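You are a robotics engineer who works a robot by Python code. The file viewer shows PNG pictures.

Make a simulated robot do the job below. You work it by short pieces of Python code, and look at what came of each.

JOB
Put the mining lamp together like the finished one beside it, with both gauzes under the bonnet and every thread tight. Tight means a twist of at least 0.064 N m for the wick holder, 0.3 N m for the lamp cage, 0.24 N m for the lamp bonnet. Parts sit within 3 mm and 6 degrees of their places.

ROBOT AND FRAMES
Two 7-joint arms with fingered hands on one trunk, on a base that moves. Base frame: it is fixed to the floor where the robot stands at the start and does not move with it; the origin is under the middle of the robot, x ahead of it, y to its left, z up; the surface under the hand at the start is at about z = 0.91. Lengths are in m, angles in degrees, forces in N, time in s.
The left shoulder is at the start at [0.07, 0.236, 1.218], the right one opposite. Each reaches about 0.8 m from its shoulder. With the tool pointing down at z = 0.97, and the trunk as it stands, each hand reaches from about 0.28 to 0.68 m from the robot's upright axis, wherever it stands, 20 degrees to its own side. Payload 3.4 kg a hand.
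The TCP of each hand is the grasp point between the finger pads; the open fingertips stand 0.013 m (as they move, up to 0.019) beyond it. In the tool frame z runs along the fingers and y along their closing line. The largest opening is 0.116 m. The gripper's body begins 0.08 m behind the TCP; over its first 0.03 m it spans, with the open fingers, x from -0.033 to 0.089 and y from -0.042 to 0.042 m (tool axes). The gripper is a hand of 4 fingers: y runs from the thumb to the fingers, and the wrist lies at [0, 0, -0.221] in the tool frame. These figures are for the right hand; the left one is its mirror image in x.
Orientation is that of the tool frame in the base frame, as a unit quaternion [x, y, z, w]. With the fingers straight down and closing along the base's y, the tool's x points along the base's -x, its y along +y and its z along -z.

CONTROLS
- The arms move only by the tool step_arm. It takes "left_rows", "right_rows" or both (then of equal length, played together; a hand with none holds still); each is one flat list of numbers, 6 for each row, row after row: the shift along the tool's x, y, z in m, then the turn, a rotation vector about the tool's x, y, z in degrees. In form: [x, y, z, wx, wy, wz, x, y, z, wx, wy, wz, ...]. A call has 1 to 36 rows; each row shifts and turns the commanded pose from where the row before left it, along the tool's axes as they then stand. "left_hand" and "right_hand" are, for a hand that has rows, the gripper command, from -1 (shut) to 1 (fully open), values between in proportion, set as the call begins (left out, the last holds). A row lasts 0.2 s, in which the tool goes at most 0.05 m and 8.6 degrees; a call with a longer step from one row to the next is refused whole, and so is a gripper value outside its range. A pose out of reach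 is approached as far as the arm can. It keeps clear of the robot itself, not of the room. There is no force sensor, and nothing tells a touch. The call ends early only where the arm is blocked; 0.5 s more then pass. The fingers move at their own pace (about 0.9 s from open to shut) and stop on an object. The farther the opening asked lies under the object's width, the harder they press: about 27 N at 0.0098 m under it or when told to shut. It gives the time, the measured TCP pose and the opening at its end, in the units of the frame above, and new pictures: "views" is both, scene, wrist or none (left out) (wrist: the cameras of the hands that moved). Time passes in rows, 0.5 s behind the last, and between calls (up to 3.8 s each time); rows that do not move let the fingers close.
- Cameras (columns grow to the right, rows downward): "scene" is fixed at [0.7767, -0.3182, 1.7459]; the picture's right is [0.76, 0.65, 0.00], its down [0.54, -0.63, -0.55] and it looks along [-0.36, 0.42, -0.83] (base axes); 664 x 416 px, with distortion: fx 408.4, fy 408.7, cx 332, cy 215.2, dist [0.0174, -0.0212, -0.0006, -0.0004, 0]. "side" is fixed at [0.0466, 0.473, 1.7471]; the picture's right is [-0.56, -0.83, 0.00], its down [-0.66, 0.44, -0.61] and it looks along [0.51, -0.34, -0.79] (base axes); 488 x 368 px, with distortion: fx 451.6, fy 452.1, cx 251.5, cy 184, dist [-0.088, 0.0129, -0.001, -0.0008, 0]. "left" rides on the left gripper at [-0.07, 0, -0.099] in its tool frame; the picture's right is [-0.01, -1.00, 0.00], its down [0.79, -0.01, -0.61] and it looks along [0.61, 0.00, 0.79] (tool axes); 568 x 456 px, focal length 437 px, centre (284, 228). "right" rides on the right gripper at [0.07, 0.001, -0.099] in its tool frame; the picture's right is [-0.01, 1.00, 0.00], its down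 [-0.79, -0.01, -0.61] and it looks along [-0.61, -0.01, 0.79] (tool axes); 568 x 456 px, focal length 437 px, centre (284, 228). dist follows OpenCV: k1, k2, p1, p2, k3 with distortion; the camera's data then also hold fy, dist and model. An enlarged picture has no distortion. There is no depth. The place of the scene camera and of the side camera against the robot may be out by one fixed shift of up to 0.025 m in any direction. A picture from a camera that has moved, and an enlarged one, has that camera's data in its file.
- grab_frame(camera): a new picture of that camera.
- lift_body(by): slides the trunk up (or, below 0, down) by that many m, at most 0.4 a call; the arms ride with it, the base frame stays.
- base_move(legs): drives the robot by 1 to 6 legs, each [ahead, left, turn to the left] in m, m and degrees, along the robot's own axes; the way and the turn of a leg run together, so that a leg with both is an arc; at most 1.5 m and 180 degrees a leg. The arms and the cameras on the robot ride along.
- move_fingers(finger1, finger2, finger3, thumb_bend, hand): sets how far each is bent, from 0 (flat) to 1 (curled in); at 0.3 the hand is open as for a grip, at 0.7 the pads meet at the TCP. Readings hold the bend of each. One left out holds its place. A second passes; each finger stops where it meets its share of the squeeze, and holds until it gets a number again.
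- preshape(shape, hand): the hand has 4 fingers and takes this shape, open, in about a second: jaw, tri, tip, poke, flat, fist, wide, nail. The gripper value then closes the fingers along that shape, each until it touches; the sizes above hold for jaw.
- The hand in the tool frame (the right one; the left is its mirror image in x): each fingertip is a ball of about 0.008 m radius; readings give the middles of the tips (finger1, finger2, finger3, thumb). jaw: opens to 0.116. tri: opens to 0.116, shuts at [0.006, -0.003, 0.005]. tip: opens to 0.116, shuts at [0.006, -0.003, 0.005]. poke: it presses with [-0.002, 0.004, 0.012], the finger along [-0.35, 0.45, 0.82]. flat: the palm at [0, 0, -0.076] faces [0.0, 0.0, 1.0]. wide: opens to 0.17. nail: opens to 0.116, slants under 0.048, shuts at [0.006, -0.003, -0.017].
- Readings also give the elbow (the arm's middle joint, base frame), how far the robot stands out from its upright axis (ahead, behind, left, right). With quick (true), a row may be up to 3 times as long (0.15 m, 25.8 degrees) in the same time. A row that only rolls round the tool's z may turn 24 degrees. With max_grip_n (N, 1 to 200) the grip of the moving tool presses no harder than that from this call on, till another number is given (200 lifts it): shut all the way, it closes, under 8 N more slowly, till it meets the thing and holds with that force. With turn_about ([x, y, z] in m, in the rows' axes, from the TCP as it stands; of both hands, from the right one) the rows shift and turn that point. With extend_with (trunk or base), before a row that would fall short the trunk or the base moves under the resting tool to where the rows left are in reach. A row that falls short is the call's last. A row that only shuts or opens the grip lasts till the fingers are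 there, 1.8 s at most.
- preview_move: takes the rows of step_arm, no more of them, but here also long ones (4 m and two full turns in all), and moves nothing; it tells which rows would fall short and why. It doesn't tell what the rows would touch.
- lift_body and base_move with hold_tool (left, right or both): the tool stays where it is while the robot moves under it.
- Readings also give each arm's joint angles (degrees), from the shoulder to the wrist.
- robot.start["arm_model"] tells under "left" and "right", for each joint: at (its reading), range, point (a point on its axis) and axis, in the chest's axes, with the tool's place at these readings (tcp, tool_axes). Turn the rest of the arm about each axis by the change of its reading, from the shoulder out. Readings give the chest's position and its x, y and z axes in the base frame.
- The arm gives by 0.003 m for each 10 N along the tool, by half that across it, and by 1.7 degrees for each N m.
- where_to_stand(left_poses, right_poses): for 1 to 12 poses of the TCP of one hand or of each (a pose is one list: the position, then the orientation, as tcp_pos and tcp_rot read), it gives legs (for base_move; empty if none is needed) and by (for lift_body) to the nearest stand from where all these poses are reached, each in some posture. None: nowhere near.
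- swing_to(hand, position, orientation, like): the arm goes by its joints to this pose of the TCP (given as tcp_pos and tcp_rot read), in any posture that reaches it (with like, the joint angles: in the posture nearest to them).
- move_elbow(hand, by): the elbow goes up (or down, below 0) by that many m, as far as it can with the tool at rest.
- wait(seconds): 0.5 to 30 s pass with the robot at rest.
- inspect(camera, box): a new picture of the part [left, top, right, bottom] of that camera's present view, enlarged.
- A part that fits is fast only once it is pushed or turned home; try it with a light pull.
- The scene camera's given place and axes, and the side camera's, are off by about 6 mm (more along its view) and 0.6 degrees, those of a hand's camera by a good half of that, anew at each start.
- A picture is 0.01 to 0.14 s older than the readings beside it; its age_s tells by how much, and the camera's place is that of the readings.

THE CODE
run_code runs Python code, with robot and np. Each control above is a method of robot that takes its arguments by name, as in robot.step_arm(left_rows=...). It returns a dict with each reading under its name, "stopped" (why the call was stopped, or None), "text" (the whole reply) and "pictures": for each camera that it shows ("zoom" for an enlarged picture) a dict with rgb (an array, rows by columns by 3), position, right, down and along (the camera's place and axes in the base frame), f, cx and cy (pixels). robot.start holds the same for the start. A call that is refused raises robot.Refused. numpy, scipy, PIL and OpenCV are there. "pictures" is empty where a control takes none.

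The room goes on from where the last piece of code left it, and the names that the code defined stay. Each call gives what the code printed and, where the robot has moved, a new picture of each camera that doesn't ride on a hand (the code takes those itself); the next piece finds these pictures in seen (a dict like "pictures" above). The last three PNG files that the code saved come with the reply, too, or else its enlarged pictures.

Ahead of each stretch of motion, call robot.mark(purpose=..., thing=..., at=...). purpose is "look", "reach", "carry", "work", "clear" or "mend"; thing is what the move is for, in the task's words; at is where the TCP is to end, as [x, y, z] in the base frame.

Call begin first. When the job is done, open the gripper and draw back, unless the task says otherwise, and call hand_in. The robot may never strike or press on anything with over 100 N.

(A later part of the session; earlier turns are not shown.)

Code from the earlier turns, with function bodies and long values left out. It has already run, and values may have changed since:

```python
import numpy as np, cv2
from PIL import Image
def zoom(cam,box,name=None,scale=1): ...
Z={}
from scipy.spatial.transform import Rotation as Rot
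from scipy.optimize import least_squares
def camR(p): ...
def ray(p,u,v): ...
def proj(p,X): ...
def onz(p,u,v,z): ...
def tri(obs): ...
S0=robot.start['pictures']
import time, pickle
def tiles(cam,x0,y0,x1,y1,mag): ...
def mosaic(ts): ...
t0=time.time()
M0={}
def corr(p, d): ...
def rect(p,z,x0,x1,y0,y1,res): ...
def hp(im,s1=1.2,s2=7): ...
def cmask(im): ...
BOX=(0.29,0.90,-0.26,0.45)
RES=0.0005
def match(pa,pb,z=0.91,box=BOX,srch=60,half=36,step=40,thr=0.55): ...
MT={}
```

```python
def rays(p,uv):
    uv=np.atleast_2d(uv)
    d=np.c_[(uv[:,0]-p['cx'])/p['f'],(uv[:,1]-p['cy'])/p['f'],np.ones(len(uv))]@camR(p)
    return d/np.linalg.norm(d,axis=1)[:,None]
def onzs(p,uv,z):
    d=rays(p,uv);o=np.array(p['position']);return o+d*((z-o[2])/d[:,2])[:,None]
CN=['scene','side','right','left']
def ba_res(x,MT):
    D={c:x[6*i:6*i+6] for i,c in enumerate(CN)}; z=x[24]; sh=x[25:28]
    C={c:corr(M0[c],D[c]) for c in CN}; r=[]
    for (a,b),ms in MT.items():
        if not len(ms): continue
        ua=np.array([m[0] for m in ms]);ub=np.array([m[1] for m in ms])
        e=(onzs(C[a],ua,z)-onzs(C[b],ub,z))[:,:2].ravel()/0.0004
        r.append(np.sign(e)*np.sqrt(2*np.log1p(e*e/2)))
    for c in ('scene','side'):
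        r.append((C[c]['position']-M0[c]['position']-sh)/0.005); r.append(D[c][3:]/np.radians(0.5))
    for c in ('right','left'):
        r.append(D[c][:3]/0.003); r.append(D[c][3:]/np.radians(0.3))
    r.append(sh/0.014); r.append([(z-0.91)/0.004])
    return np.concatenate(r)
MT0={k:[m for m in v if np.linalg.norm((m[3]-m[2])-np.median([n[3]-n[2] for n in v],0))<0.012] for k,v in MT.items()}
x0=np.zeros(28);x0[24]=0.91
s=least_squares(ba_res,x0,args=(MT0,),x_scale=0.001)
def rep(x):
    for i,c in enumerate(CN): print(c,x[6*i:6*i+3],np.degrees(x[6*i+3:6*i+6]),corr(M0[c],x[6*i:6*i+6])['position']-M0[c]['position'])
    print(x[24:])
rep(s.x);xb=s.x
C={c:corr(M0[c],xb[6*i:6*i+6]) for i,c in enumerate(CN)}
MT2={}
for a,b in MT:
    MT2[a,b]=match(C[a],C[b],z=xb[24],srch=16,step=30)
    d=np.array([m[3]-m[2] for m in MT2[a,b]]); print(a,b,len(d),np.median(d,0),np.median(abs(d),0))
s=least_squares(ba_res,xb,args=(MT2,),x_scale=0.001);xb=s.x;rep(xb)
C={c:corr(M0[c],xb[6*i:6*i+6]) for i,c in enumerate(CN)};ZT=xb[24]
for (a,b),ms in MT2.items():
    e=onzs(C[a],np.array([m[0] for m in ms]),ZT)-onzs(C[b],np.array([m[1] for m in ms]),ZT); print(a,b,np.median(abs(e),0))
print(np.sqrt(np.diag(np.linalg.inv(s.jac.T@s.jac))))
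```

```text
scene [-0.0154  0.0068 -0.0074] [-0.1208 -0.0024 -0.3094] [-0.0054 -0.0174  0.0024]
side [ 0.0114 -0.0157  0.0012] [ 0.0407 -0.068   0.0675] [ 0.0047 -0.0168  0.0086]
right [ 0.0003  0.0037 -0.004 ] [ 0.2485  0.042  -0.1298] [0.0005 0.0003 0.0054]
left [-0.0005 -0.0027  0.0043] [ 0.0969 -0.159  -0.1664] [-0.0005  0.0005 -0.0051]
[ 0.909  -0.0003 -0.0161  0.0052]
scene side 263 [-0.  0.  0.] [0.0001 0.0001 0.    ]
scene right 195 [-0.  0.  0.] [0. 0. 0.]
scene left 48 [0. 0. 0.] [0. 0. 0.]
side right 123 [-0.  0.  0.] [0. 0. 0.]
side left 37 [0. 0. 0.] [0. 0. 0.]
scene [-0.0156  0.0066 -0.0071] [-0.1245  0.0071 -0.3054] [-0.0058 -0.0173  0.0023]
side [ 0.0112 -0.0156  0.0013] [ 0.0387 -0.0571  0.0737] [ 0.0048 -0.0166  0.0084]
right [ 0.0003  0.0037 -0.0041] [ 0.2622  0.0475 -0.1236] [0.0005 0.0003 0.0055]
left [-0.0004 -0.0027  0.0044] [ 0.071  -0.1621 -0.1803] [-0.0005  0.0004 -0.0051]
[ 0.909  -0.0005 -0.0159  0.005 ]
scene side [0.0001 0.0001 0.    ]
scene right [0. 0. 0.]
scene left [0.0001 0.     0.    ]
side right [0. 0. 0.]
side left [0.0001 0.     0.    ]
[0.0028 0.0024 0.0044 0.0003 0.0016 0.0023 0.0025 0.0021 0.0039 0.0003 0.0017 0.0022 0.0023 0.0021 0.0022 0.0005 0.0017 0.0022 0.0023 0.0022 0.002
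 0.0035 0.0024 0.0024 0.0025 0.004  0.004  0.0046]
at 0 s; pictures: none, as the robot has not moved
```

```python
st=robot.start
def pose(r,h): return np.array(r[h+'_tcp_pos']),Rot.from_quat(r[h+'_tcp_rot'])
NOM={'right':np.array([[0.019,0.066,0.005],[-0.019,0.066,0.005],[-0.019,-0.066,0.005],[0.019,-0.066,0.005]])}
NOM['left']=NOM['right']*[-1,1,1]
def tipsW(r,h,nom=False):
    P,R=pose(r,h); return P+R.apply(NOM[h] if nom else np.array(r[h+'_fingertips']))
def sphere_outline(p,X,rad,n=60):
    v=X-p['position'];d=np.linalg.norm(v);v/=d
    a=np.cross(v,[0.3,0.5,0.8]);a/=np.linalg.norm(a);b=np.cross(v,a)
    t=np.linspace(0,2*np.pi,n);rr=rad*np.sqrt(1-(rad/d)**2)
    return X-v*rad*rad/d+rr*(np.outer(np.cos(t),a)+np.outer(np.sin(t),b))
def crop(p,ctr,half,size=800):
    # returns a pinhole picture cut round pixel ctr
    if np.isscalar(half): half=(half,half)
    s=size/(2*max(half)); W,H=int(2*half[0]*s),int(2*half[1]*s)
    x0,y0=ctr[0]-half[0],ctr[1]-half[1]
    M=np.array([[s,0,-s*x0+0.5*(s-1)],[0,s,-s*y0+0.5*(s-1)]])
    q=dict(p);q['rgb']=cv2.warpAffine(p['rgb'],M,(W,H),flags=cv2.INTER_CUBIC)
    q['f']=p['f']*s;q['cx']=(p['cx']-x0)*s;q['cy']=(p['cy']-y0)*s;return q
def around(p,X,rad,size=800):
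    X=np.array(X,float);d=(X-p['position'])@camR(p)[2]
    return crop(p,proj(p,X)[0],np.array(rad)*p['f']/d if not np.isscalar(rad) else rad*p['f']/d,size)
def draw(p,curves,col=(255,0,0),dots=False):
    im=p['rgb'].copy()
    for c in curves:
        uv=proj(p,c)-0.5
        if dots or len(uv)==1:
            for u in uv: cv2.circle(im,tuple(np.int32(np.round(u*16))),20,col,-1,cv2.LINE_AA,4)
        else: cv2.polylines(im,[np.int32(np.round(uv*16))],False,col,1,cv2.LINE_AA,4)
    return im
def save(im,n): Image.fromarray(im).save(n)
sc=mosaic(tiles('scene',210,40,440,170,6)); M0['scene_h']=sc
scC=corr(sc,xb[0:6])
ims=[]
for p,h in ((scC,'right'),(scC,'left'),(C['side'],'right'),(C['side'],'left')):
    row=[]
    for X in tipsW(st,h,True):
        q=around(p,X,0.02,300); row.append(draw(q,[sphere_outline(q,X,0.008)]))
    ims.append(np.hstack([cv2.resize(r,(300,300)) for r in row]))
save(np.vstack(ims),'a.png')
ims=[]
for h in('right','left'):
    p=C['right'] if h=='right' else corr(mosaic(tiles('left',0,60,568,300,3)),xb[18:24])
    if h=='left': Lbig=p
    row=[]
    for X in tipsW(st,h,True):
        q=around(p,X,0.016,300); row.append(draw(q,[sphere_outline(q,X,0.008)]))
    ims.append(np.hstack([cv2.resize(r,(300,300)) for r in row]))
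save(np.vstack(ims),'b.png')
```

```text
at 0 s; pictures: a.png, b.png
```

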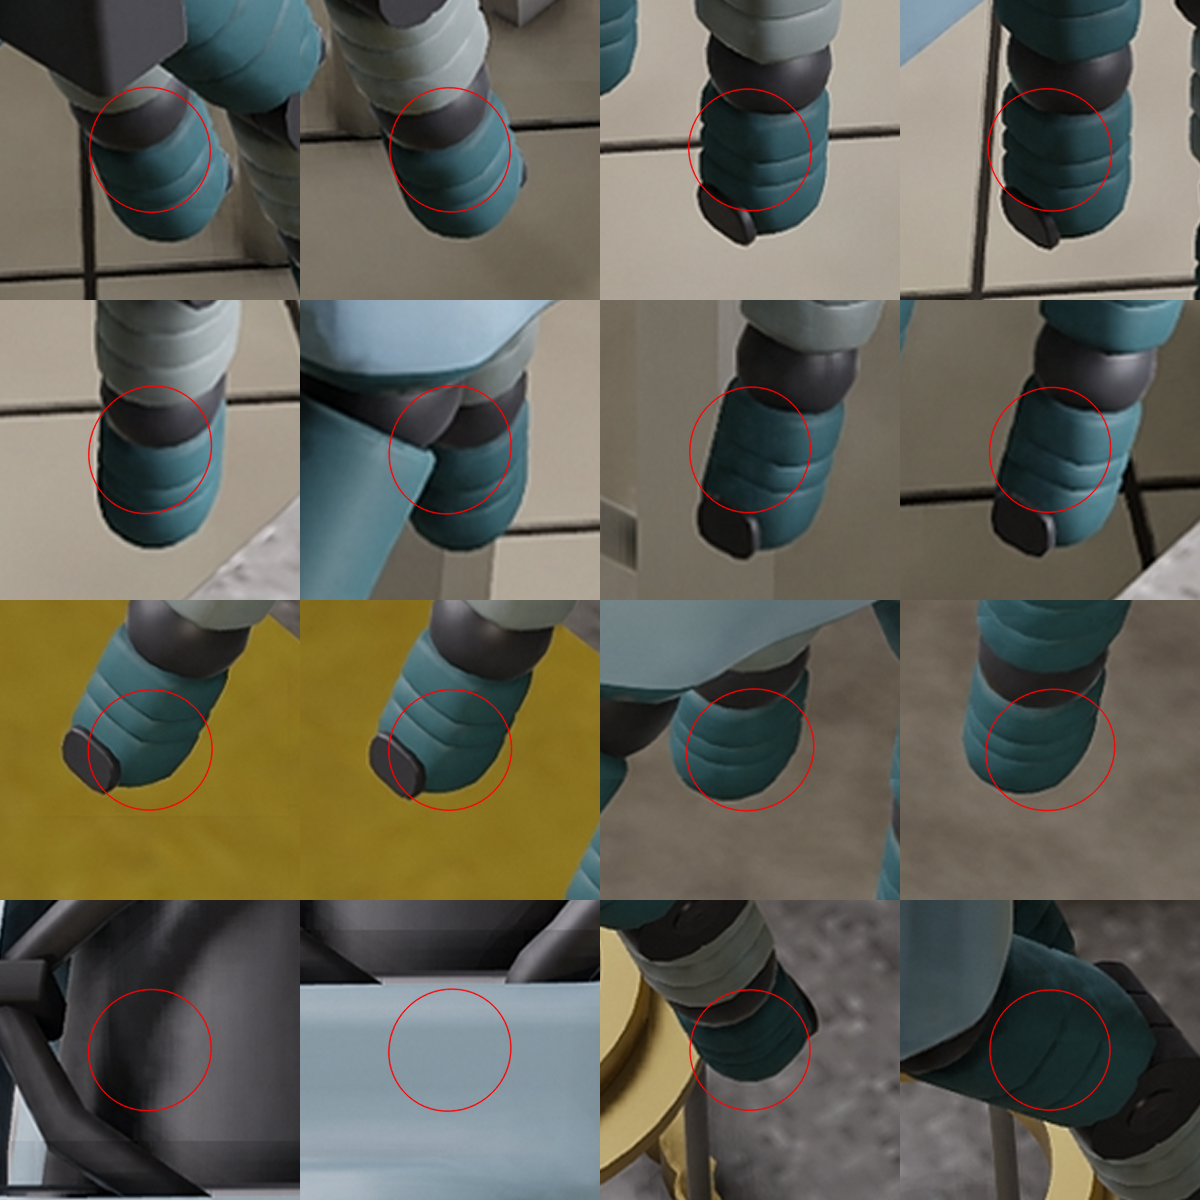

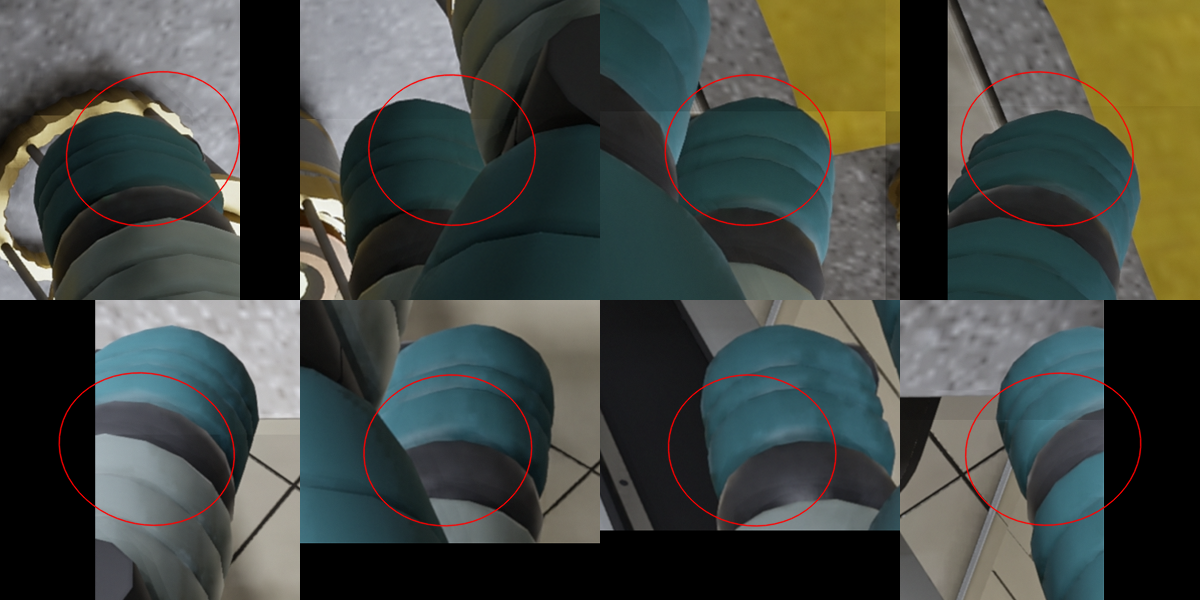

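```python
def tealness(im):
    f=cv2.GaussianBlur(im,(0,0),1.0).astype(float)
    return ((f[...,1]+f[...,2])/2-f[...,0])/(f.sum(2)/3+8)
def tip_edges(p,X,dirW,span=65,rad=0.02):
    q=around(p,X,rad,300); t=tealness(q['rgb']).astype(np.float32)
    c=proj(q,X)[0]; d=proj(q,X+dirW*0.002)[0]-c; a0=np.arctan2(d[1],d[0]); pts=[]
    for a in a0+np.radians(np.linspace(-span,span,15)):
        rr=np.arange(25,115,0.5); u=c[0]+rr*np.cos(a)-0.5; v=c[1]+rr*np.sin(a)-0.5
        s=cv2.remap(t,u[None].astype(np.float32),v[None].astype(np.float32),cv2.INTER_LINEAR)[0]
        if s[:6].mean()<0.25: continue
        k=np.argmax(s<0.5*s[:6].mean()*0.8)
        if k==0: continue
        px=np.array([u[k]+0.5,v[k]+0.5])
        if q['rgb'][int(min(299,px[1]+8*np.sin(a))),int(min(299,px[0]+8*np.cos(a)))].sum()<15: continue
        pts.append(px)
    return q,np.array(pts)
off={'right':np.array([0.004,-0.0005,-0.0015]),'left':np.array([0.0045,-0.003,-0.0006])}
TE=[];ims=[]
for cam,p,h,idx in (('scene',scC,'right',[0,1,2,3]),('scene',scC,'left',[0,1,2,3]),('side',C['side'],'right',[0,1,2,3]),('side',C['side'],'left',[2]),('right',C['right'],'right',[0,1,2,3]),('left',Lbig,'left',[0,1,2,3])):
    for i in idx:
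        X=tipsW(st,h,True)[i]
        dirW=np.array([0,0,-1.])
        q,pts=tip_edges(p,X+off[h],dirW,span=60)
        im=q['rgb'].copy()
        for u in pts: cv2.circle(im,(int(u[0]),int(u[1])),2,(255,0,0),-1)
        ims.append(cv2.resize(im,(200,200)))
        if len(pts): TE.append((cam,h,i,np.c_[(pts[:,0]-q['cx'])/q['f'],(pts[:,1]-q['cy'])/q['f'],np.ones(len(pts))]))
while len(ims)%6: ims.append(ims[0]*0)
save(np.vstack([np.hstack(ims[i:i+6]) for i in range(0,len(ims),6)]),'a.png')
def tip_res(x):
    D={c:x[6*i:6*i+6] for i,c in enumerate(CN)};Cc={c:corr(M0[c],D[c]) for c in CN};r=[]
    for cam,h,i,n in TE:
        P,R=pose(st,h); t=NOM[h][i]+[0,np.sign(NOM[h][i][1])*x[29],x[30]]
        X=P+R.apply(t)+(x[31:34] if h=='right' else x[34:37])
        d=n@camR(Cc[cam]);d/=np.linalg.norm(d,axis=1)[:,None]
        r.append(np.linalg.norm(np.cross(X-Cc[cam]['position'],d),axis=1)-x[28])
    return np.concatenate(r)
def res2(x):
    e=tip_res(x)/0.0005
    return np.r_[ba_res(x[:28],MT2),np.sign(e)*np.sqrt(2*np.log1p(e*e/2)),(x[28]-0.008)/0.0005,x[29:31]/0.0005,x[31:37]/0.0005]
s=least_squares(res2,np.r_[xb,0.008,0,0,np.zeros(6)],x_scale=0.001);rep(s.x);print(np.median(abs(tip_res(s.x))))
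xb2=s.x
```

```text
scene [-0.0177  0.0047 -0.014 ] [-0.115   0.0074 -0.3319] [-0.0059 -0.0203  0.009 ]
side [ 0.0109 -0.0125 -0.0098] [ 0.038  -0.0523  0.0483] [-0.0028 -0.0113  0.0154]
right [ 0.0007  0.0013 -0.0095] [ 0.2652  0.0546 -0.1417] [-0.0047  0.0008  0.0084]
left [-0.0039  0.002   0.005 ] [ 0.205  -0.212  -0.2309] [-0.0047  0.0039 -0.0028]
[ 0.9073 -0.0041 -0.0149  0.0115  0.0076 -0.0001  0.0001 -0.0002 -0.0009  0.0005  0.0005  0.0008 -0.0006]
0.00021580690275746668
at 0 s; pictures: a.png
```

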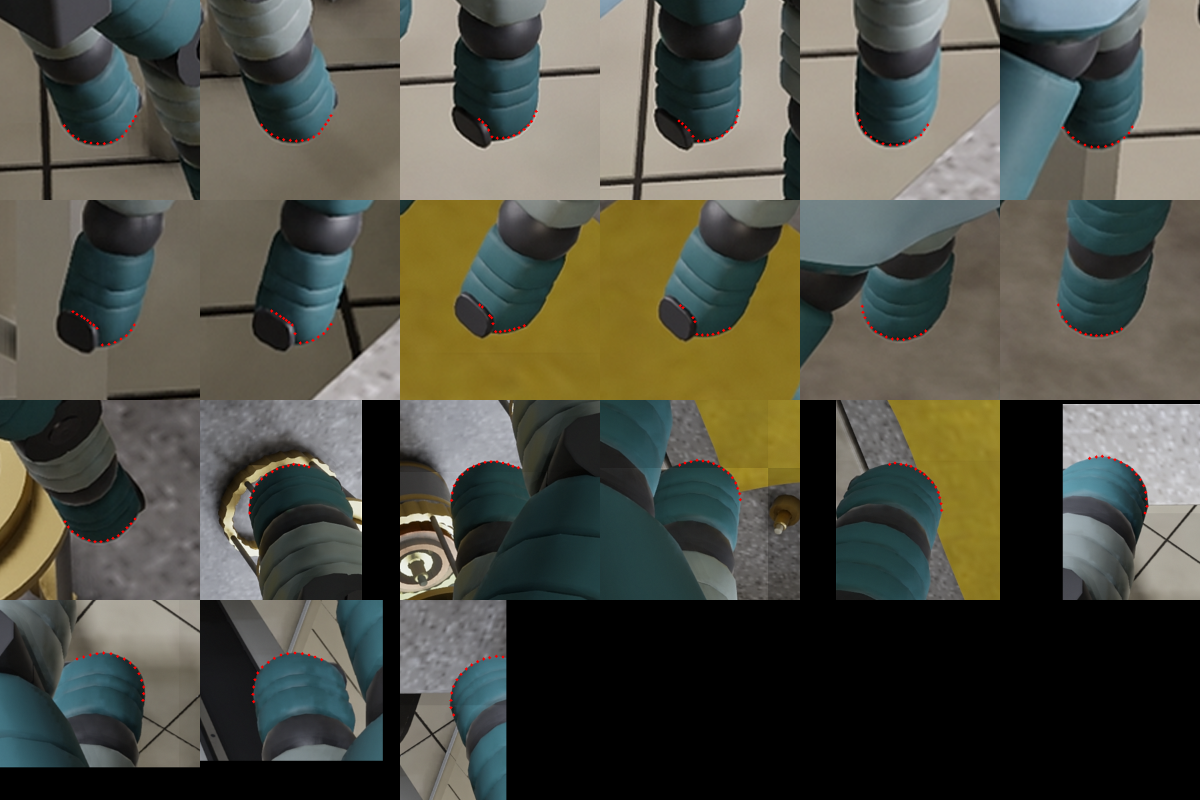

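```python
DC={c:xb2[6*i:6*i+6].copy() for i,c in enumerate(CN)};ZT=xb2[24]
C={c:corr(M0[c],DC[c]) for c in CN}
def zc(k,cam): return corr(Z[k],DC[cam])
print('stud',tri([(zc('s2','scene'),423/2,438/2),(zc('r_ves','right'),596/2,383/2),(zc('d_ves','side'),477/2,281/2)]))
print('wick',tri([(zc('s3','scene'),480/1.5,263/1.5),(zc('r_wick','right'),474/2,597/2)]))
print('gauze steel top',tri([(zc('s1','scene'),381/2,763/2),(zc('r_lamp','right'),308/2,556/2),(zc('d_bon','side'),432/2,177/2)]))
print('ring',tri([(zc('s2','scene'),755/2,188/2),(zc('left0','left'),858/2,127/2),(zc('d_ring','side'),668/2,246/2)]))
print('bonnet',tri([(zc('s2','scene'),951/2,655/2),(zc('d_bon','side'),608/2,440/2)]))
print('glass',tri([(zc('left0','left'),572/2,175/2),(zc('d_ring','side'),270/2,440/2)]))
def circ(x,y,z,R,a0=0,a1=360,n=90):
    t=np.radians(np.linspace(a0,a1,n)); return np.c_[x+R*np.cos(t),y+R*np.sin(t),np.full(n,z)]
def samp(im,uv):
    return cv2.remap(im,(uv[...,0]-0.5).astype(np.float32),(uv[...,1]-0.5).astype(np.float32),cv2.INTER_LINEAR)
def edgepts(p,c,arc,w,n=70):
    x,y,z,R=c; v=p['position'][:2]-[x,y]; a=np.degrees(np.arctan2(v[1],v[0]))
    P=circ(x,y,z,R,a+arc[0],a+arc[1],n); P2=circ(x,y,z,R,a+arc[0]+0.5,a+arc[1]+0.5,n)
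    uv=proj(p,P); t=proj(p,P2)-uv; t/=np.linalg.norm(t,axis=1)[:,None]; nn=np.c_[t[:,1],-t[:,0]]
    d=(P[0]-p['position'])@camR(p)[2]; W=max(2.0,w*p['f']/d); s=np.arange(-W-1.5,W+1.51,0.25)
    if '_f' not in p or p['_f'].shape!=p['rgb'].shape: p['_f']=cv2.GaussianBlur(p['rgb'].astype(np.float32),(0,0),0.7)
    prof=np.mean([samp(p['_f'],uv[:,None,:]+s[None,:,None]*nn[:,None,:]+k*t[:,None,:]) for k in(-2,-1,0,1,2)],0)
    g=np.linalg.norm(prof[:,6:]-prof[:,:-6],axis=2)/(np.sqrt(prof[:,3:-3].mean(2))+3); ss=s[3:-3]
    k=g.argmax(1); ok=(k>0)&(k<len(ss)-1)&(g.max(1)>0.5)&(prof.sum(2).min(1)>3)
    return (uv+ss[k][:,None]*nn)[ok]
def circ_res(p,uv,c):
    # distance (m, across the ray) of the rays from the circle
    P=onzs(p,uv,c[2]); d=rays(p,uv); e=P[:,:2]-c[:2]; r=np.linalg.norm(e,axis=1); e/=r[:,None]
    tan=np.c_[-e[:,1],e[:,0],np.zeros(len(e))]; nrm=np.cross(d,tan); nrm/=np.linalg.norm(nrm,axis=1)[:,None]
    return (r-c[3])*np.abs(nrm[:,0]*e[:,0]+nrm[:,1]*e[:,1])
def fitc(views,c,free=(0,1,2,3),ws=(0.002,0.001,0.0006),name=None):
    c=np.array(c,float);free=list(free)
    for w in ws:
        E=[(p,edgepts(p,c,arc,w)) for p,arc in views]; E=[e for e in E if len(e[1])]
        def f(v):
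            cc=c.copy();cc[free]=v;return np.concatenate([circ_res(p,uv,cc) for p,uv in E])
        s=least_squares(f,c[free],loss='cauchy',f_scale=w/5,x_scale=0.001);c[free]=s.x
    if name: print(name,c,'h=%.4f'%(c[2]-ZT),'med %.5f'%np.median(abs(s.fun)),[len(e[1]) for e in E])
    return c
def showc(views,circs,X,rad,name,size=600):
    ims=[]
    for p in views:
        q=around(p,X,rad,size); q.pop('_f',None)
        ims.append(cv2.resize(draw(q,[circ(*c) for c in circs],dots=True) if len(circs) else q['rgb'],(size,size)))
    save(np.hstack(ims),name)
```

```text
stud (array([0.3706, 0.0648, 0.9753]), [0.0002, 0.0002, 0.0001])
wick (array([ 0.6551, -0.2025,  0.9386]), [0.0, 0.0])
gauze steel top (array([0.6586, 0.0668, 0.9913]), [0.0001, 0.0003, 0.0003])
ring (array([0.356 , 0.2198, 0.9217]), [0.0005, 0.0007, 0.0002])
bonnet (array([0.5203, 0.0876, 0.9983]), [0.0003, 0.0003])
glass (array([0.3511, 0.3289, 0.9628]), [0.0002, 0.0002])
at 0 s; pictures: none, as the robot has not moved
```

```python
def grads(p):
    if '_g' not in p or p['_g'][0].shape!=p['rgb'].shape:
        f=np.sqrt(cv2.GaussianBlur(p['rgb'].astype(np.float32),(0,0),0.8)+4)
        p['_g']=(cv2.Sobel(f,cv2.CV_32F,1,0),cv2.Sobel(f,cv2.CV_32F,0,1))
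    return p['_g']
def hough(p,xy,Rs,zs,arc=(-90,90),n=48):
    gx,gy=grads(p); v=p['position'][:2]-xy; a=np.arctan2(v[1],v[0])
    t=a+np.radians(np.linspace(arc[0],arc[1],n)); H=np.zeros((len(zs),len(Rs)))
    for i,z in enumerate(zs):
        def pts(t): return np.stack([xy[0]+np.outer(Rs,np.cos(t)),xy[1]+np.outer(Rs,np.sin(t)),np.full((len(Rs),n),z)],-1).reshape(-1,3)
        uv=proj(p,pts(t)).reshape(len(Rs),n,2); tt=proj(p,pts(t+0.01)).reshape(len(Rs),n,2)-uv; tt/=np.linalg.norm(tt,axis=2)[...,None]
        X,Y=samp(gx,uv),samp(gy,uv)
        gn=np.linalg.norm(X*tt[...,1:2]-Y*tt[...,0:1],axis=2); gt=np.linalg.norm(X*tt[...,0:1]+Y*tt[...,1:2],axis=2)
        H[i]=np.tanh(np.clip(gn-1.5*gt,0,None)/5).mean(1)
    return H
from scipy.ndimage import maximum_filter
def peaks(views,xy,Rmax,hmax,n=12,Rmin=0.002,z0=None,step=0.0002):
    z0=ZT if z0 is None else z0
    Rs=np.arange(Rmin,Rmax,step);zs=np.arange(z0-0.002,z0+hmax,step)
    H=np.mean([hough(p,np.array(xy),Rs,zs,arc) for p,arc in views],0)
    m=(H==maximum_filter(H,9)); I,J=np.nonzero(m); o=np.argsort(-H[I,J])[:n]
    return [(round(Rs[J[k]],4),round(zs[I[k]]-ZT,4),round(H[I[k],J[k]],2)) for k in o]
def pp(l): print('  '.join('R%.1f h%.1f (%.2f)'%(a*1e3,b*1e3,c) for a,b,c in l))
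F=(-180,180);N=(-85,85)
sc,sd,rc,lc=C['scene'],C['side'],C['right'],C['left']
print('vessel');pp(peaks([(sc,F),(sd,F),(rc,F)],(0.3706,0.0648),0.048,0.072,8));pp(peaks([(sc,N),(sd,N)],(0.3706,0.0648),0.048,0.072,14,Rmin=0.03))
print('ring');pp(peaks([(sc,F),(sd,F),(lc,F)],(0.356,0.2198),0.034,0.02,8));pp(peaks([(sc,N),(sd,N),(lc,N)],(0.356,0.2198),0.034,0.02,8))
print('glass');pp(peaks([(sc,F),(sd,F),(lc,F)],(0.3511,0.3289),0.034,0.065,8,Rmin=0.015))
print('wick');pp(peaks([(sc,F),(sd,F),(rc,F)],(0.6551,-0.2025),0.016,0.035,8,Rmin=0.001));pp(peaks([(sc,N),(sd,N),(rc,N)],(0.6551,-0.2025),0.016,0.035,8,Rmin=0.001))
print('steel');pp(peaks([(sc,N),(sd,N),(rc,N)],(0.6586,0.0668),0.034,0.09,10,Rmin=0.012))
print('bonnet');pp(peaks([(sc,N),(sd,N),(rc,N)],(0.5203,0.0876),0.042,0.11,10,Rmin=0.02))
```

```text
vessel
R32.4 h63.6 (0.80)  R35.4 h64.4 (0.73)  R3.8 h68.6 (0.73)  R41.2 h52.6 (0.68)  R31.2 h61.2 (0.66)  R36.8 h61.8 (0.65)  R43.2 h50.0 (0.64)  R35.2 h57.6 (0.63)
R43.0 h49.4 (0.85)  R41.2 h52.4 (0.82)  R36.6 h60.4 (0.81)  R43.8 h44.4 (0.77)  R35.0 h57.4 (0.76)  R43.8 h4.6 (0.75)  R42.8 h42.4 (0.72)  R36.2 h65.8 (0.71)  R40.8 h45.2 (0.66)  R32.6 h64.0 (0.66)  R34.2 h49.0 (0.66)  R35.4 h51.4 (0.66)  R33.4 h47.6 (0.65)  R36.4 h52.8 (0.65)
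ring
R18.0 h15.2 (0.89)  R31.2 h10.0 (0.75)  R23.2 h15.2 (0.74)  R24.4 h8.2 (0.54)  R18.8 h-1.2 (0.50)  R30.6 h-0.0 (0.50)  R23.0 h4.6 (0.50)  R21.2 h8.2 (0.48)
R17.8 h14.6 (0.87)  R23.0 h14.4 (0.85)  R31.0 h9.6 (0.81)  R23.6 h6.6 (0.71)  R22.0 h3.4 (0.70)  R30.8 h0.8 (0.70)  R13.2 h2.2 (0.52)  R14.8 h6.2 (0.49)
glass
R25.0 h58.4 (0.27)  R30.8 h58.8 (0.19)  R23.4 h62.6 (0.16)  R29.0 h53.2 (0.15)  R31.2 h1.4 (0.14)  R27.8 h50.4 (0.14)  R32.4 h63.0 (0.14)  R28.2 h51.8 (0.14)
wick
R3.0 h31.4 (0.70)  R11.8 h11.8 (0.58)  R4.8 h24.8 (0.56)  R6.4 h12.6 (0.51)  R11.4 h-0.6 (0.46)  R1.0 h21.6 (0.45)  R3.0 h26.6 (0.39)  R5.4 h17.4 (0.35)
R11.0 h-1.0 (0.80)  R4.4 h10.2 (0.80)  R6.2 h12.4 (0.79)  R2.8 h31.2 (0.67)  R4.8 h24.8 (0.65)  R3.0 h26.6 (0.60)  R1.0 h21.6 (0.57)  R2.6 h22.4 (0.55)
steel
R19.4 h84.0 (0.99)  R30.0 h3.0 (0.89)  R29.6 h-1.2 (0.78)  R24.0 h3.8 (0.67)  R20.4 h79.0 (0.49)  R16.8 h75.0 (0.34)  R14.8 h72.8 (0.32)  R30.6 h11.2 (0.31)  R30.4 h14.2 (0.27)  R33.2 h14.6 (0.27)
bonnet
R36.0 h92.4 (0.84)  R35.8 h89.0 (0.83)  R37.0 h88.2 (0.74)  R35.4 h85.6 (0.74)  R37.4 h-0.2 (0.73)  R37.4 h8.0 (0.52)  R20.0 h64.8 (0.35)  R21.8 h67.8 (0.34)  R41.6 h11.6 (0.27)  R29.2 h66.2 (0.12)
at 0 s; pictures: none, as the robot has not moved
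```

```python
O={}
O['ves_rim']=fitc([(sc,F),(sd,F),(rc,F)],(0.3706,0.0648,ZT+0.064,0.0324),ws=(0.001,0.0006),name='ves rim in')
fitc([(sc,F),(sd,F),(rc,F)],(0.3706,0.0648,ZT+0.064,0.0354),ws=(0.001,0.0006),name='ves rim out')
O['stud']=fitc([(sc,F),(sd,F),(rc,F)],(0.3706,0.0648,ZT+0.0686,0.0038),ws=(0.001,0.0006),name='stud')
O['ring']=fitc([(sc,F),(sd,F),(lc,F)],(0.356,0.2198,ZT+0.015,0.018),name='ring in')
fitc([(sc,F),(sd,F),(lc,F)],(*O['ring'][:2],ZT+0.015,0.023),ws=(0.001,0.0006),name='ring collar')
fitc([(sc,F),(sd,F),(lc,F)],(*O['ring'][:2],ZT+0.01,0.031),ws=(0.001,0.0006),name='ring out')
O['glass']=fitc([(sc,F),(sd,(-180,90)),(lc,F)],(0.3511,0.3289,ZT+0.0584,0.025),name='glass in')
fitc([(sc,F),(sd,F),(lc,F)],(*O['glass'][:3],0.030),ws=(0.001,0.0006),name='glass out')
O['wick']=fitc([(sc,F),(sd,F),(rc,F)],(0.6551,-0.2025,ZT+0.0118,0.0118),ws=(0.001,0.0006),name='wick')
O['steel']=fitc([(sc,F),(sd,F),(rc,F)],(0.6586,0.0668,ZT+0.084,0.0194),ws=(0.001,0.0006),name='steel')
O['bon']=fitc([(sc,F),(sd,F),(rc,F)],(0.5203,0.0876,ZT+0.091,0.0365),name='bonnet')
showc([sc,sd,lc],[O['glass'],(*O['glass'][:3],0.030),(*O['glass'][:2],ZT,0.030)],(*O['glass'][:2],ZT+0.03),0.06,'a.png',500)
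q=crop(sc,(1275,750),200,800);save(q['rgb'],'b.png');Qc=q
q2=around(sd,(0.49,0.25,0.95),0.09,800);q3=around(rc,(0.49,0.25,0.95),0.09,800);save(np.hstack([cv2.resize(q2['rgb'],(800,800)),cv2.resize(q3['rgb'],(800,800))]),'c.png')
```

```text
ves rim in [0.3708 0.0647 0.9712 0.0325] h=0.0640 med 0.00007 [70, 70, 62]
ves rim out [0.3708 0.0647 0.9716 0.0355] h=0.0643 med 0.00011 [69, 57, 53]
stud [0.3708 0.0647 0.9755 0.004 ] h=0.0683 med 0.00008 [70, 62, 64]
ring in [0.3555 0.2197 0.9223 0.0179] h=0.0150 med 0.00001 [70, 70, 70]
ring collar [0.3555 0.2198 0.9222 0.023 ] h=0.0149 med 0.00007 [52, 70, 67]
ring out [0.3555 0.2198 0.9172 0.0312] h=0.0099 med 0.00001 [70, 70, 70]
glass in [0.3507 0.3287 0.9653 0.0253] h=0.0580 med 0.00012 [66, 50, 66]
glass out [0.3503 0.3286 0.9657 0.0301] h=0.0584 med 0.00005 [54, 37, 50]
wick [ 0.6552 -0.2025  0.9192  0.0119] h=0.0119 med 0.00014 [70, 62, 48]
steel [0.6587 0.0669 0.9915 0.0193] h=0.0842 med 0.00010 [70, 70, 70]
bonnet [0.5202 0.0876 0.9997 0.0363] h=0.0924 med 0.00008 [62, 45, 70]
at 0 s; pictures: a.png, b.png, c.png
```

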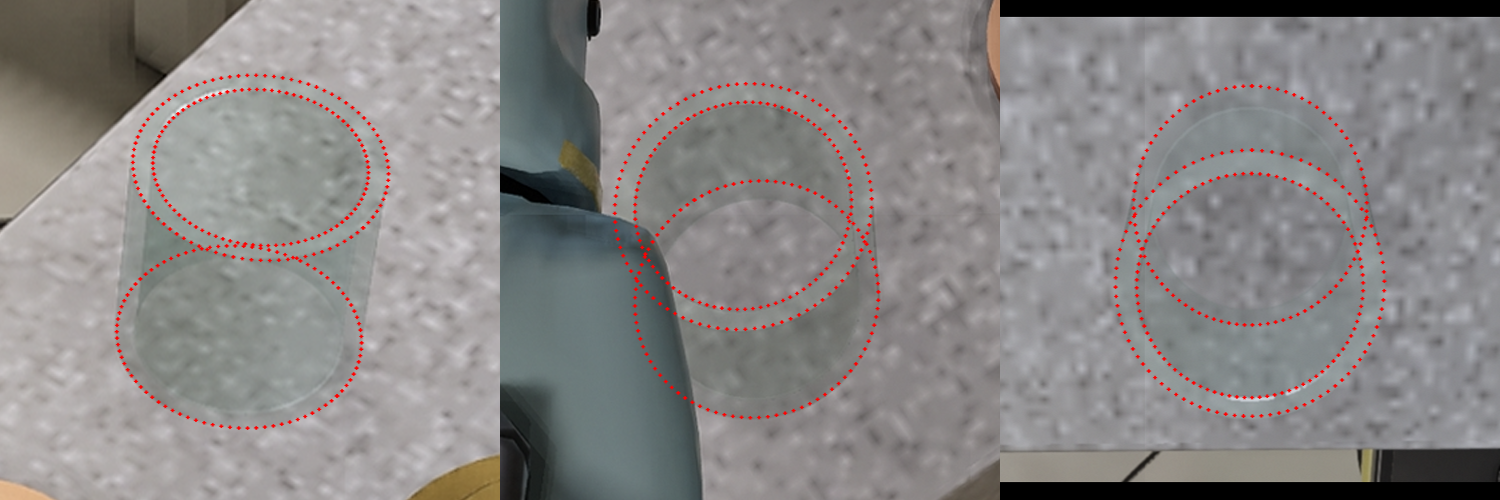

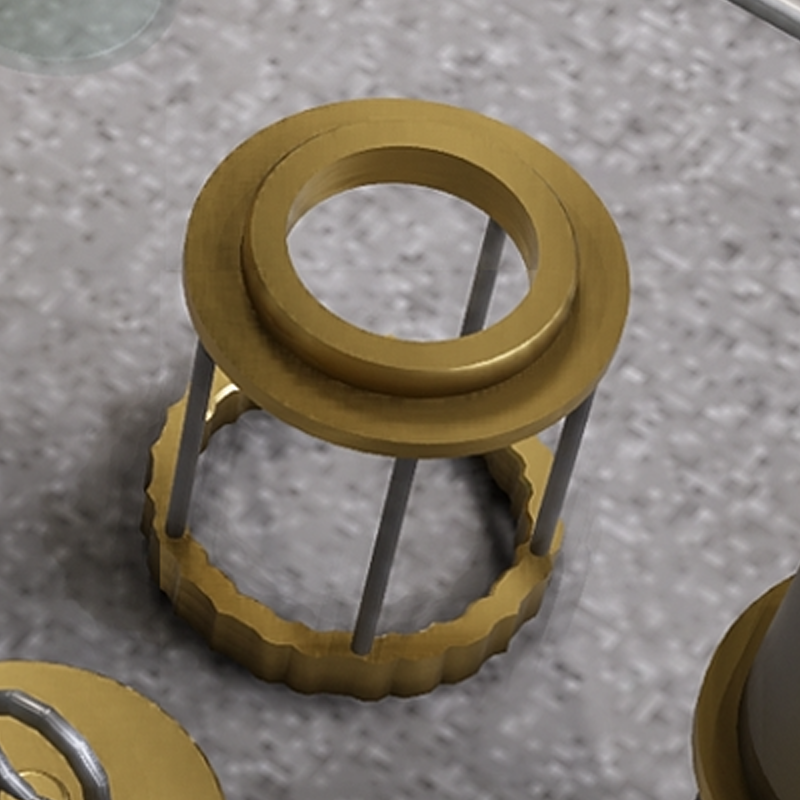

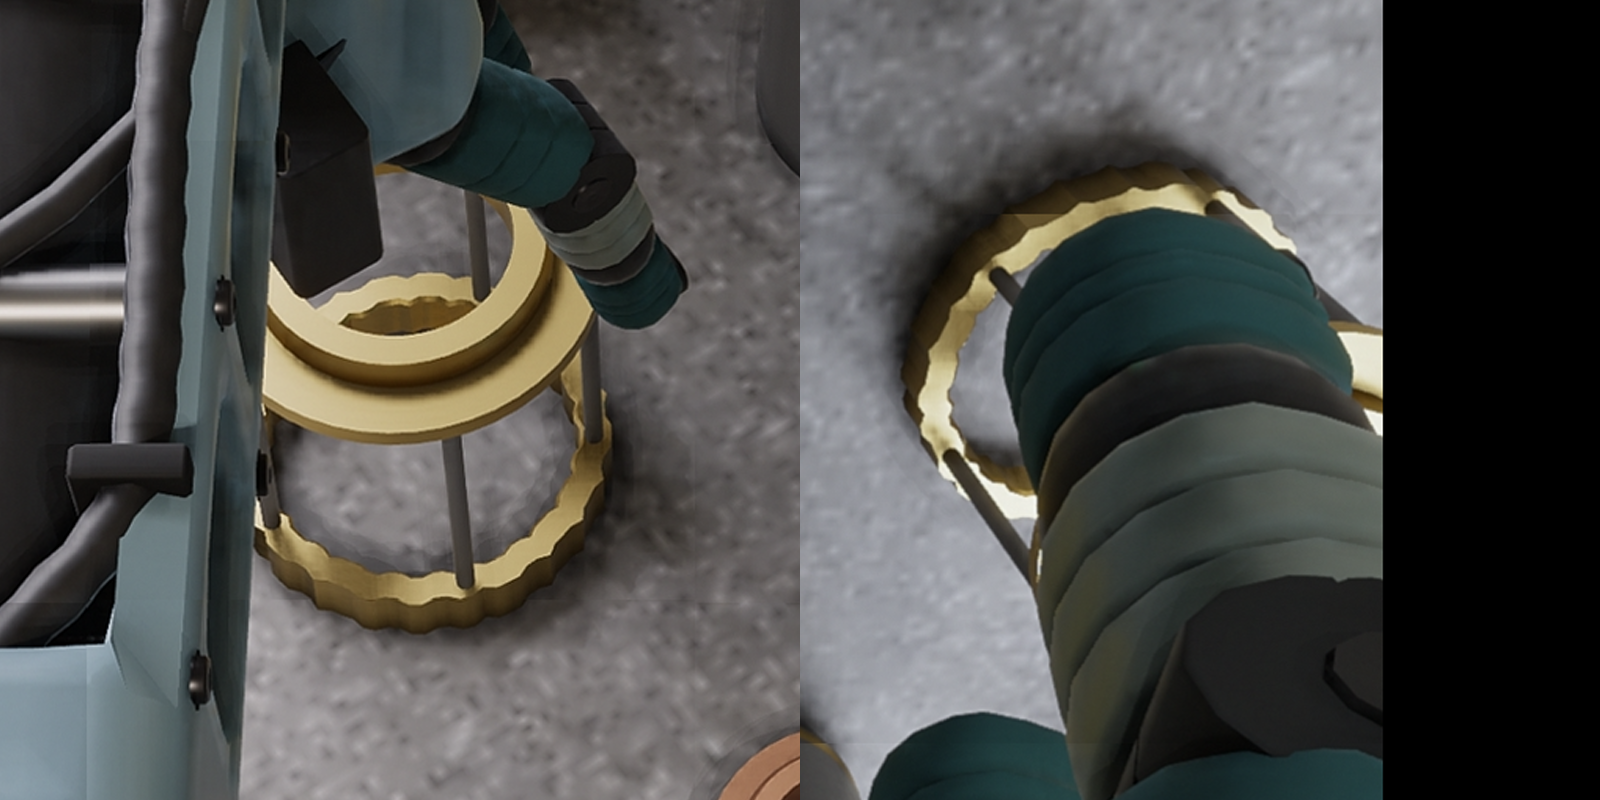

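```python
X,e=tri([(Qc,411,243),(q2,400,235)]);print(X,e)
O['cage']=fitc([(sc,F),(sd,(-50,80))],(*X,0.0235),ws=(0.003,0.0015,0.0006),name='cage in')
print('cage');pp(peaks([(sc,N),(sd,(-45,70))],O['cage'][:2],0.05,0.10,14,Rmin=0.02))
pp(peaks([(sc,F)],O['cage'][:2],0.05,0.10,8,Rmin=0.02))
# finished lamp
s1=zc('s1','scene')
for h in (0.22,0.23,0.24): print(h,onz(s1,700/2,172/2,ZT+h))
X,e=tri([(s1,556/2,500/2),(zc('r_lamp','right'),821/2,480/2)]);print('lamp wick',X,e)
q=around(sd,(0.65,0.18,1.1),0.09,700);q4=around(sc,(0.665,0.31,0.95),0.07,700);save(np.hstack([cv2.resize(q['rgb'],(700,700)),cv2.resize(q4['rgb'],(700,700))]),'a.png')
```

```text
[0.4953 0.2428 1.0046] [0.0002, 0.0002]
cage in [0.4953 0.2432 1.0042 0.0249] h=0.0969 med 0.00007 [68, 66]
cage
R24.8 h96.4 (0.94)  R32.4 h96.8 (0.90)  R44.4 h85.2 (0.85)  R44.6 h90.0 (0.81)  R32.6 h91.8 (0.71)  R33.4 h89.4 (0.69)  R30.4 h87.6 (0.67)  R29.0 h84.4 (0.65)  R32.4 h82.4 (0.64)  R30.6 h79.4 (0.62)  R27.4 h82.0 (0.62)  R35.4 h89.0 (0.61)  R36.0 h97.0 (0.60)  R35.2 h10.6 (0.58)
R25.0 h97.0 (0.87)  R44.2 h89.4 (0.84)  R45.4 h87.0 (0.67)  R25.8 h84.0 (0.65)  R24.4 h86.8 (0.65)  R20.8 h91.0 (0.56)  R32.2 h96.4 (0.55)  R30.4 h90.0 (0.54)
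0.22 [0.6457 0.1875 1.1273]
0.23 [0.6477 0.1791 1.1373]
0.24 [0.6497 0.1707 1.1473]
lamp wick [0.6476 0.1765 0.9807] [0.0007, 0.0007]
at 0 s; pictures: a.png
```

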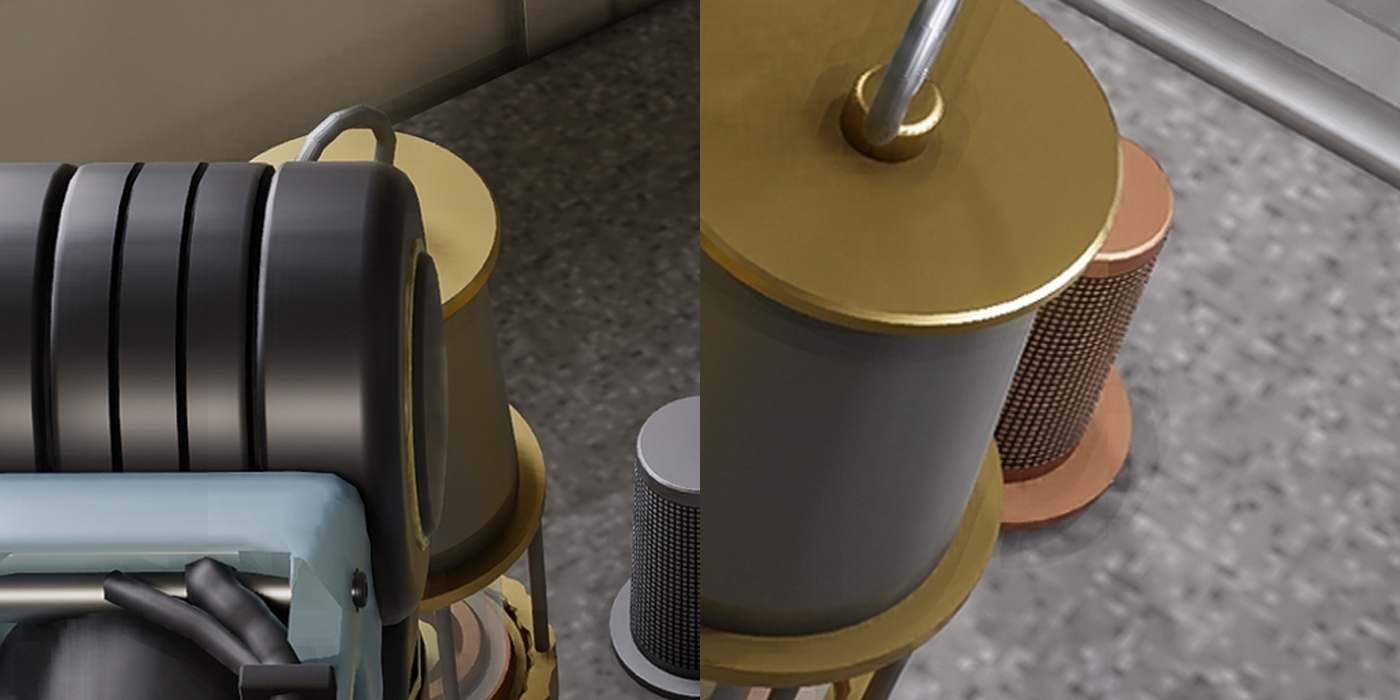

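```python
O['lamp']=fitc([(sc,F),(sd,(-175,-30)),(sd,(30,170))],(0.648,0.177,ZT+0.233,0.0363),free=(0,1,2),ws=(0.003,0.0015,0.0006),name='lamp cap')
O['lampv']=fitc([(sc,(-80,70)),(rc,(-80,60))],(*O['lamp'][:2],ZT+0.0046,0.0438),free=(0,1),ws=(0.0015,0.0006),name='lamp band')
pp(peaks([(sc,N),(rc,(-70,40))],O['lamp'][:2],0.05,0.24,24,Rmin=0.02))
def fitpts(p,pts,c,free):
    c=np.array(c,float);free=list(free)
    def f(v):
        cc=c.copy();cc[free]=v;return circ_res(p,np.array(pts,float),cc)
    s=least_squares(f,c[free],x_scale=0.001);c[free]=s.x;return c,np.abs(s.fun).max()
c,e=fitpts(q4,[(303,522),(340,521),(380,505),(412,478),(429,445),(429,410),(416,372)],(0.66,0.31,ZT+0.003,0.03),(0,1,3));print(c,e)
c=fitc([(sc,(-5,125))],c,free=(0,1,3),ws=(0.001,0.0005),name='cu flange');O['cu']=c
c2,e=fitpts(q4,[(425,140),(450,153),(467,175),(473,200),(466,228),(440,248),(405,256)],(*c[:2],ZT+0.075,0.016),(2,3));print(c2,c2[2]-ZT,e)
c3,e=fitpts(q4,[(303,480),(330,478),(360,466),(380,445)],(*c[:2],ZT+0.003,0.02),(3,));print(c3,e)
save(draw(q4,[circ(*c),circ(*c2),circ(*c3)],dots=True),'a.png')
# counter edge, cabinet, sink
big=C['scene']
for n,(u,v),z in (('edge',(400,325),ZT),('edge',(130,580),ZT),('edge',(600,140),ZT),('sink corner',(640,220),ZT),('right end',(150,885),ZT)):
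    print(n,onz(big,u*2404/1200,v*2404/1200,z))
print(tri([(corr(S0['scene'],DC['scene']),471,320),(corr(S0['side'],DC['side']),281,23)]))
```

```text
lamp cap [0.6489 0.1764 1.1416 0.0363] h=0.2343 med 0.00005 [68, 20, 66]
lamp band [0.6489 0.1758 0.9119 0.0438] h=0.0046 med 0.00040 [67, 51]
R30.8 h69.4 (0.87)  R31.6 h71.0 (0.87)  R22.8 h75.2 (0.82)  R25.2 h70.8 (0.74)  R23.2 h68.0 (0.70)  R20.0 h78.4 (0.70)  R35.2 h64.2 (0.69)  R43.6 h3.0 (0.68)  R30.8 h60.6 (0.67)  R31.8 h62.2 (0.67)  R29.4 h58.6 (0.67)  R44.4 h137.2 (0.66)  R43.8 h44.0 (0.65)  R36.8 h66.8 (0.65)  R43.6 h49.6 (0.60)  R21.4 h81.4 (0.59)  R44.2 h141.6 (0.59)  R44.2 h66.6 (0.58)  R43.0 h8.6 (0.57)  R21.6 h50.2 (0.56)  R26.4 h47.2 (0.55)  R25.4 h53.0 (0.54)  R23.6 h52.6 (0.52)  R21.0 h59.2 (0.51)
[0.6557 0.3214 0.9103 0.0302] 0.0002285417548395016
cu flange [0.6559 0.3215 0.9103 0.0302] h=0.0030 med 0.00000 [54]
[0.6559 0.3215 0.984  0.016 ] 0.0767580741458278 0.00048311575170503784
[0.6559 0.3215 0.9103 0.0204] 0.0006197783264391139
edge [0.2896 0.1865 0.9073]
edge [ 0.3014 -0.1459  0.9073]
edge [0.2818 0.5008 0.9073]
sink corner [0.3772 0.4355 0.9073]
right end [ 0.4875 -0.2931  0.9073]
(array([ 0.775 , -0.0792,  1.1924]), [0.0242, 0.0242])
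at 0 s; pictures: a.png
```

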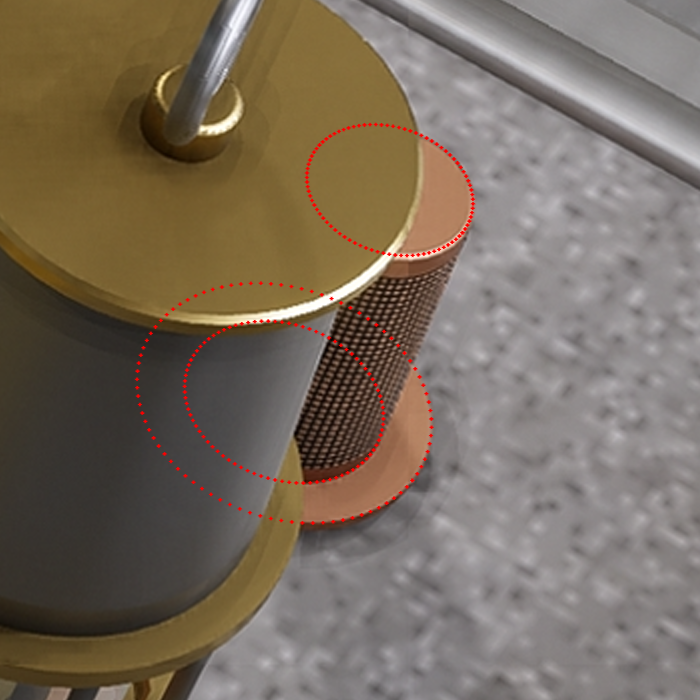

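```python
a=corr(zoom('scene',[0,130,400,416],'a.png',1.8),DC['scene'])
b=corr(zoom('side',[250,0,488,368],'b.png',2),DC['side'])
c=corr(zoom('left',[290,120,520,230],'c.png',2),DC['left'])
RZ=(a,b,c)
```

```text
at 0 s; pictures: a.png, b.png, c.png
```

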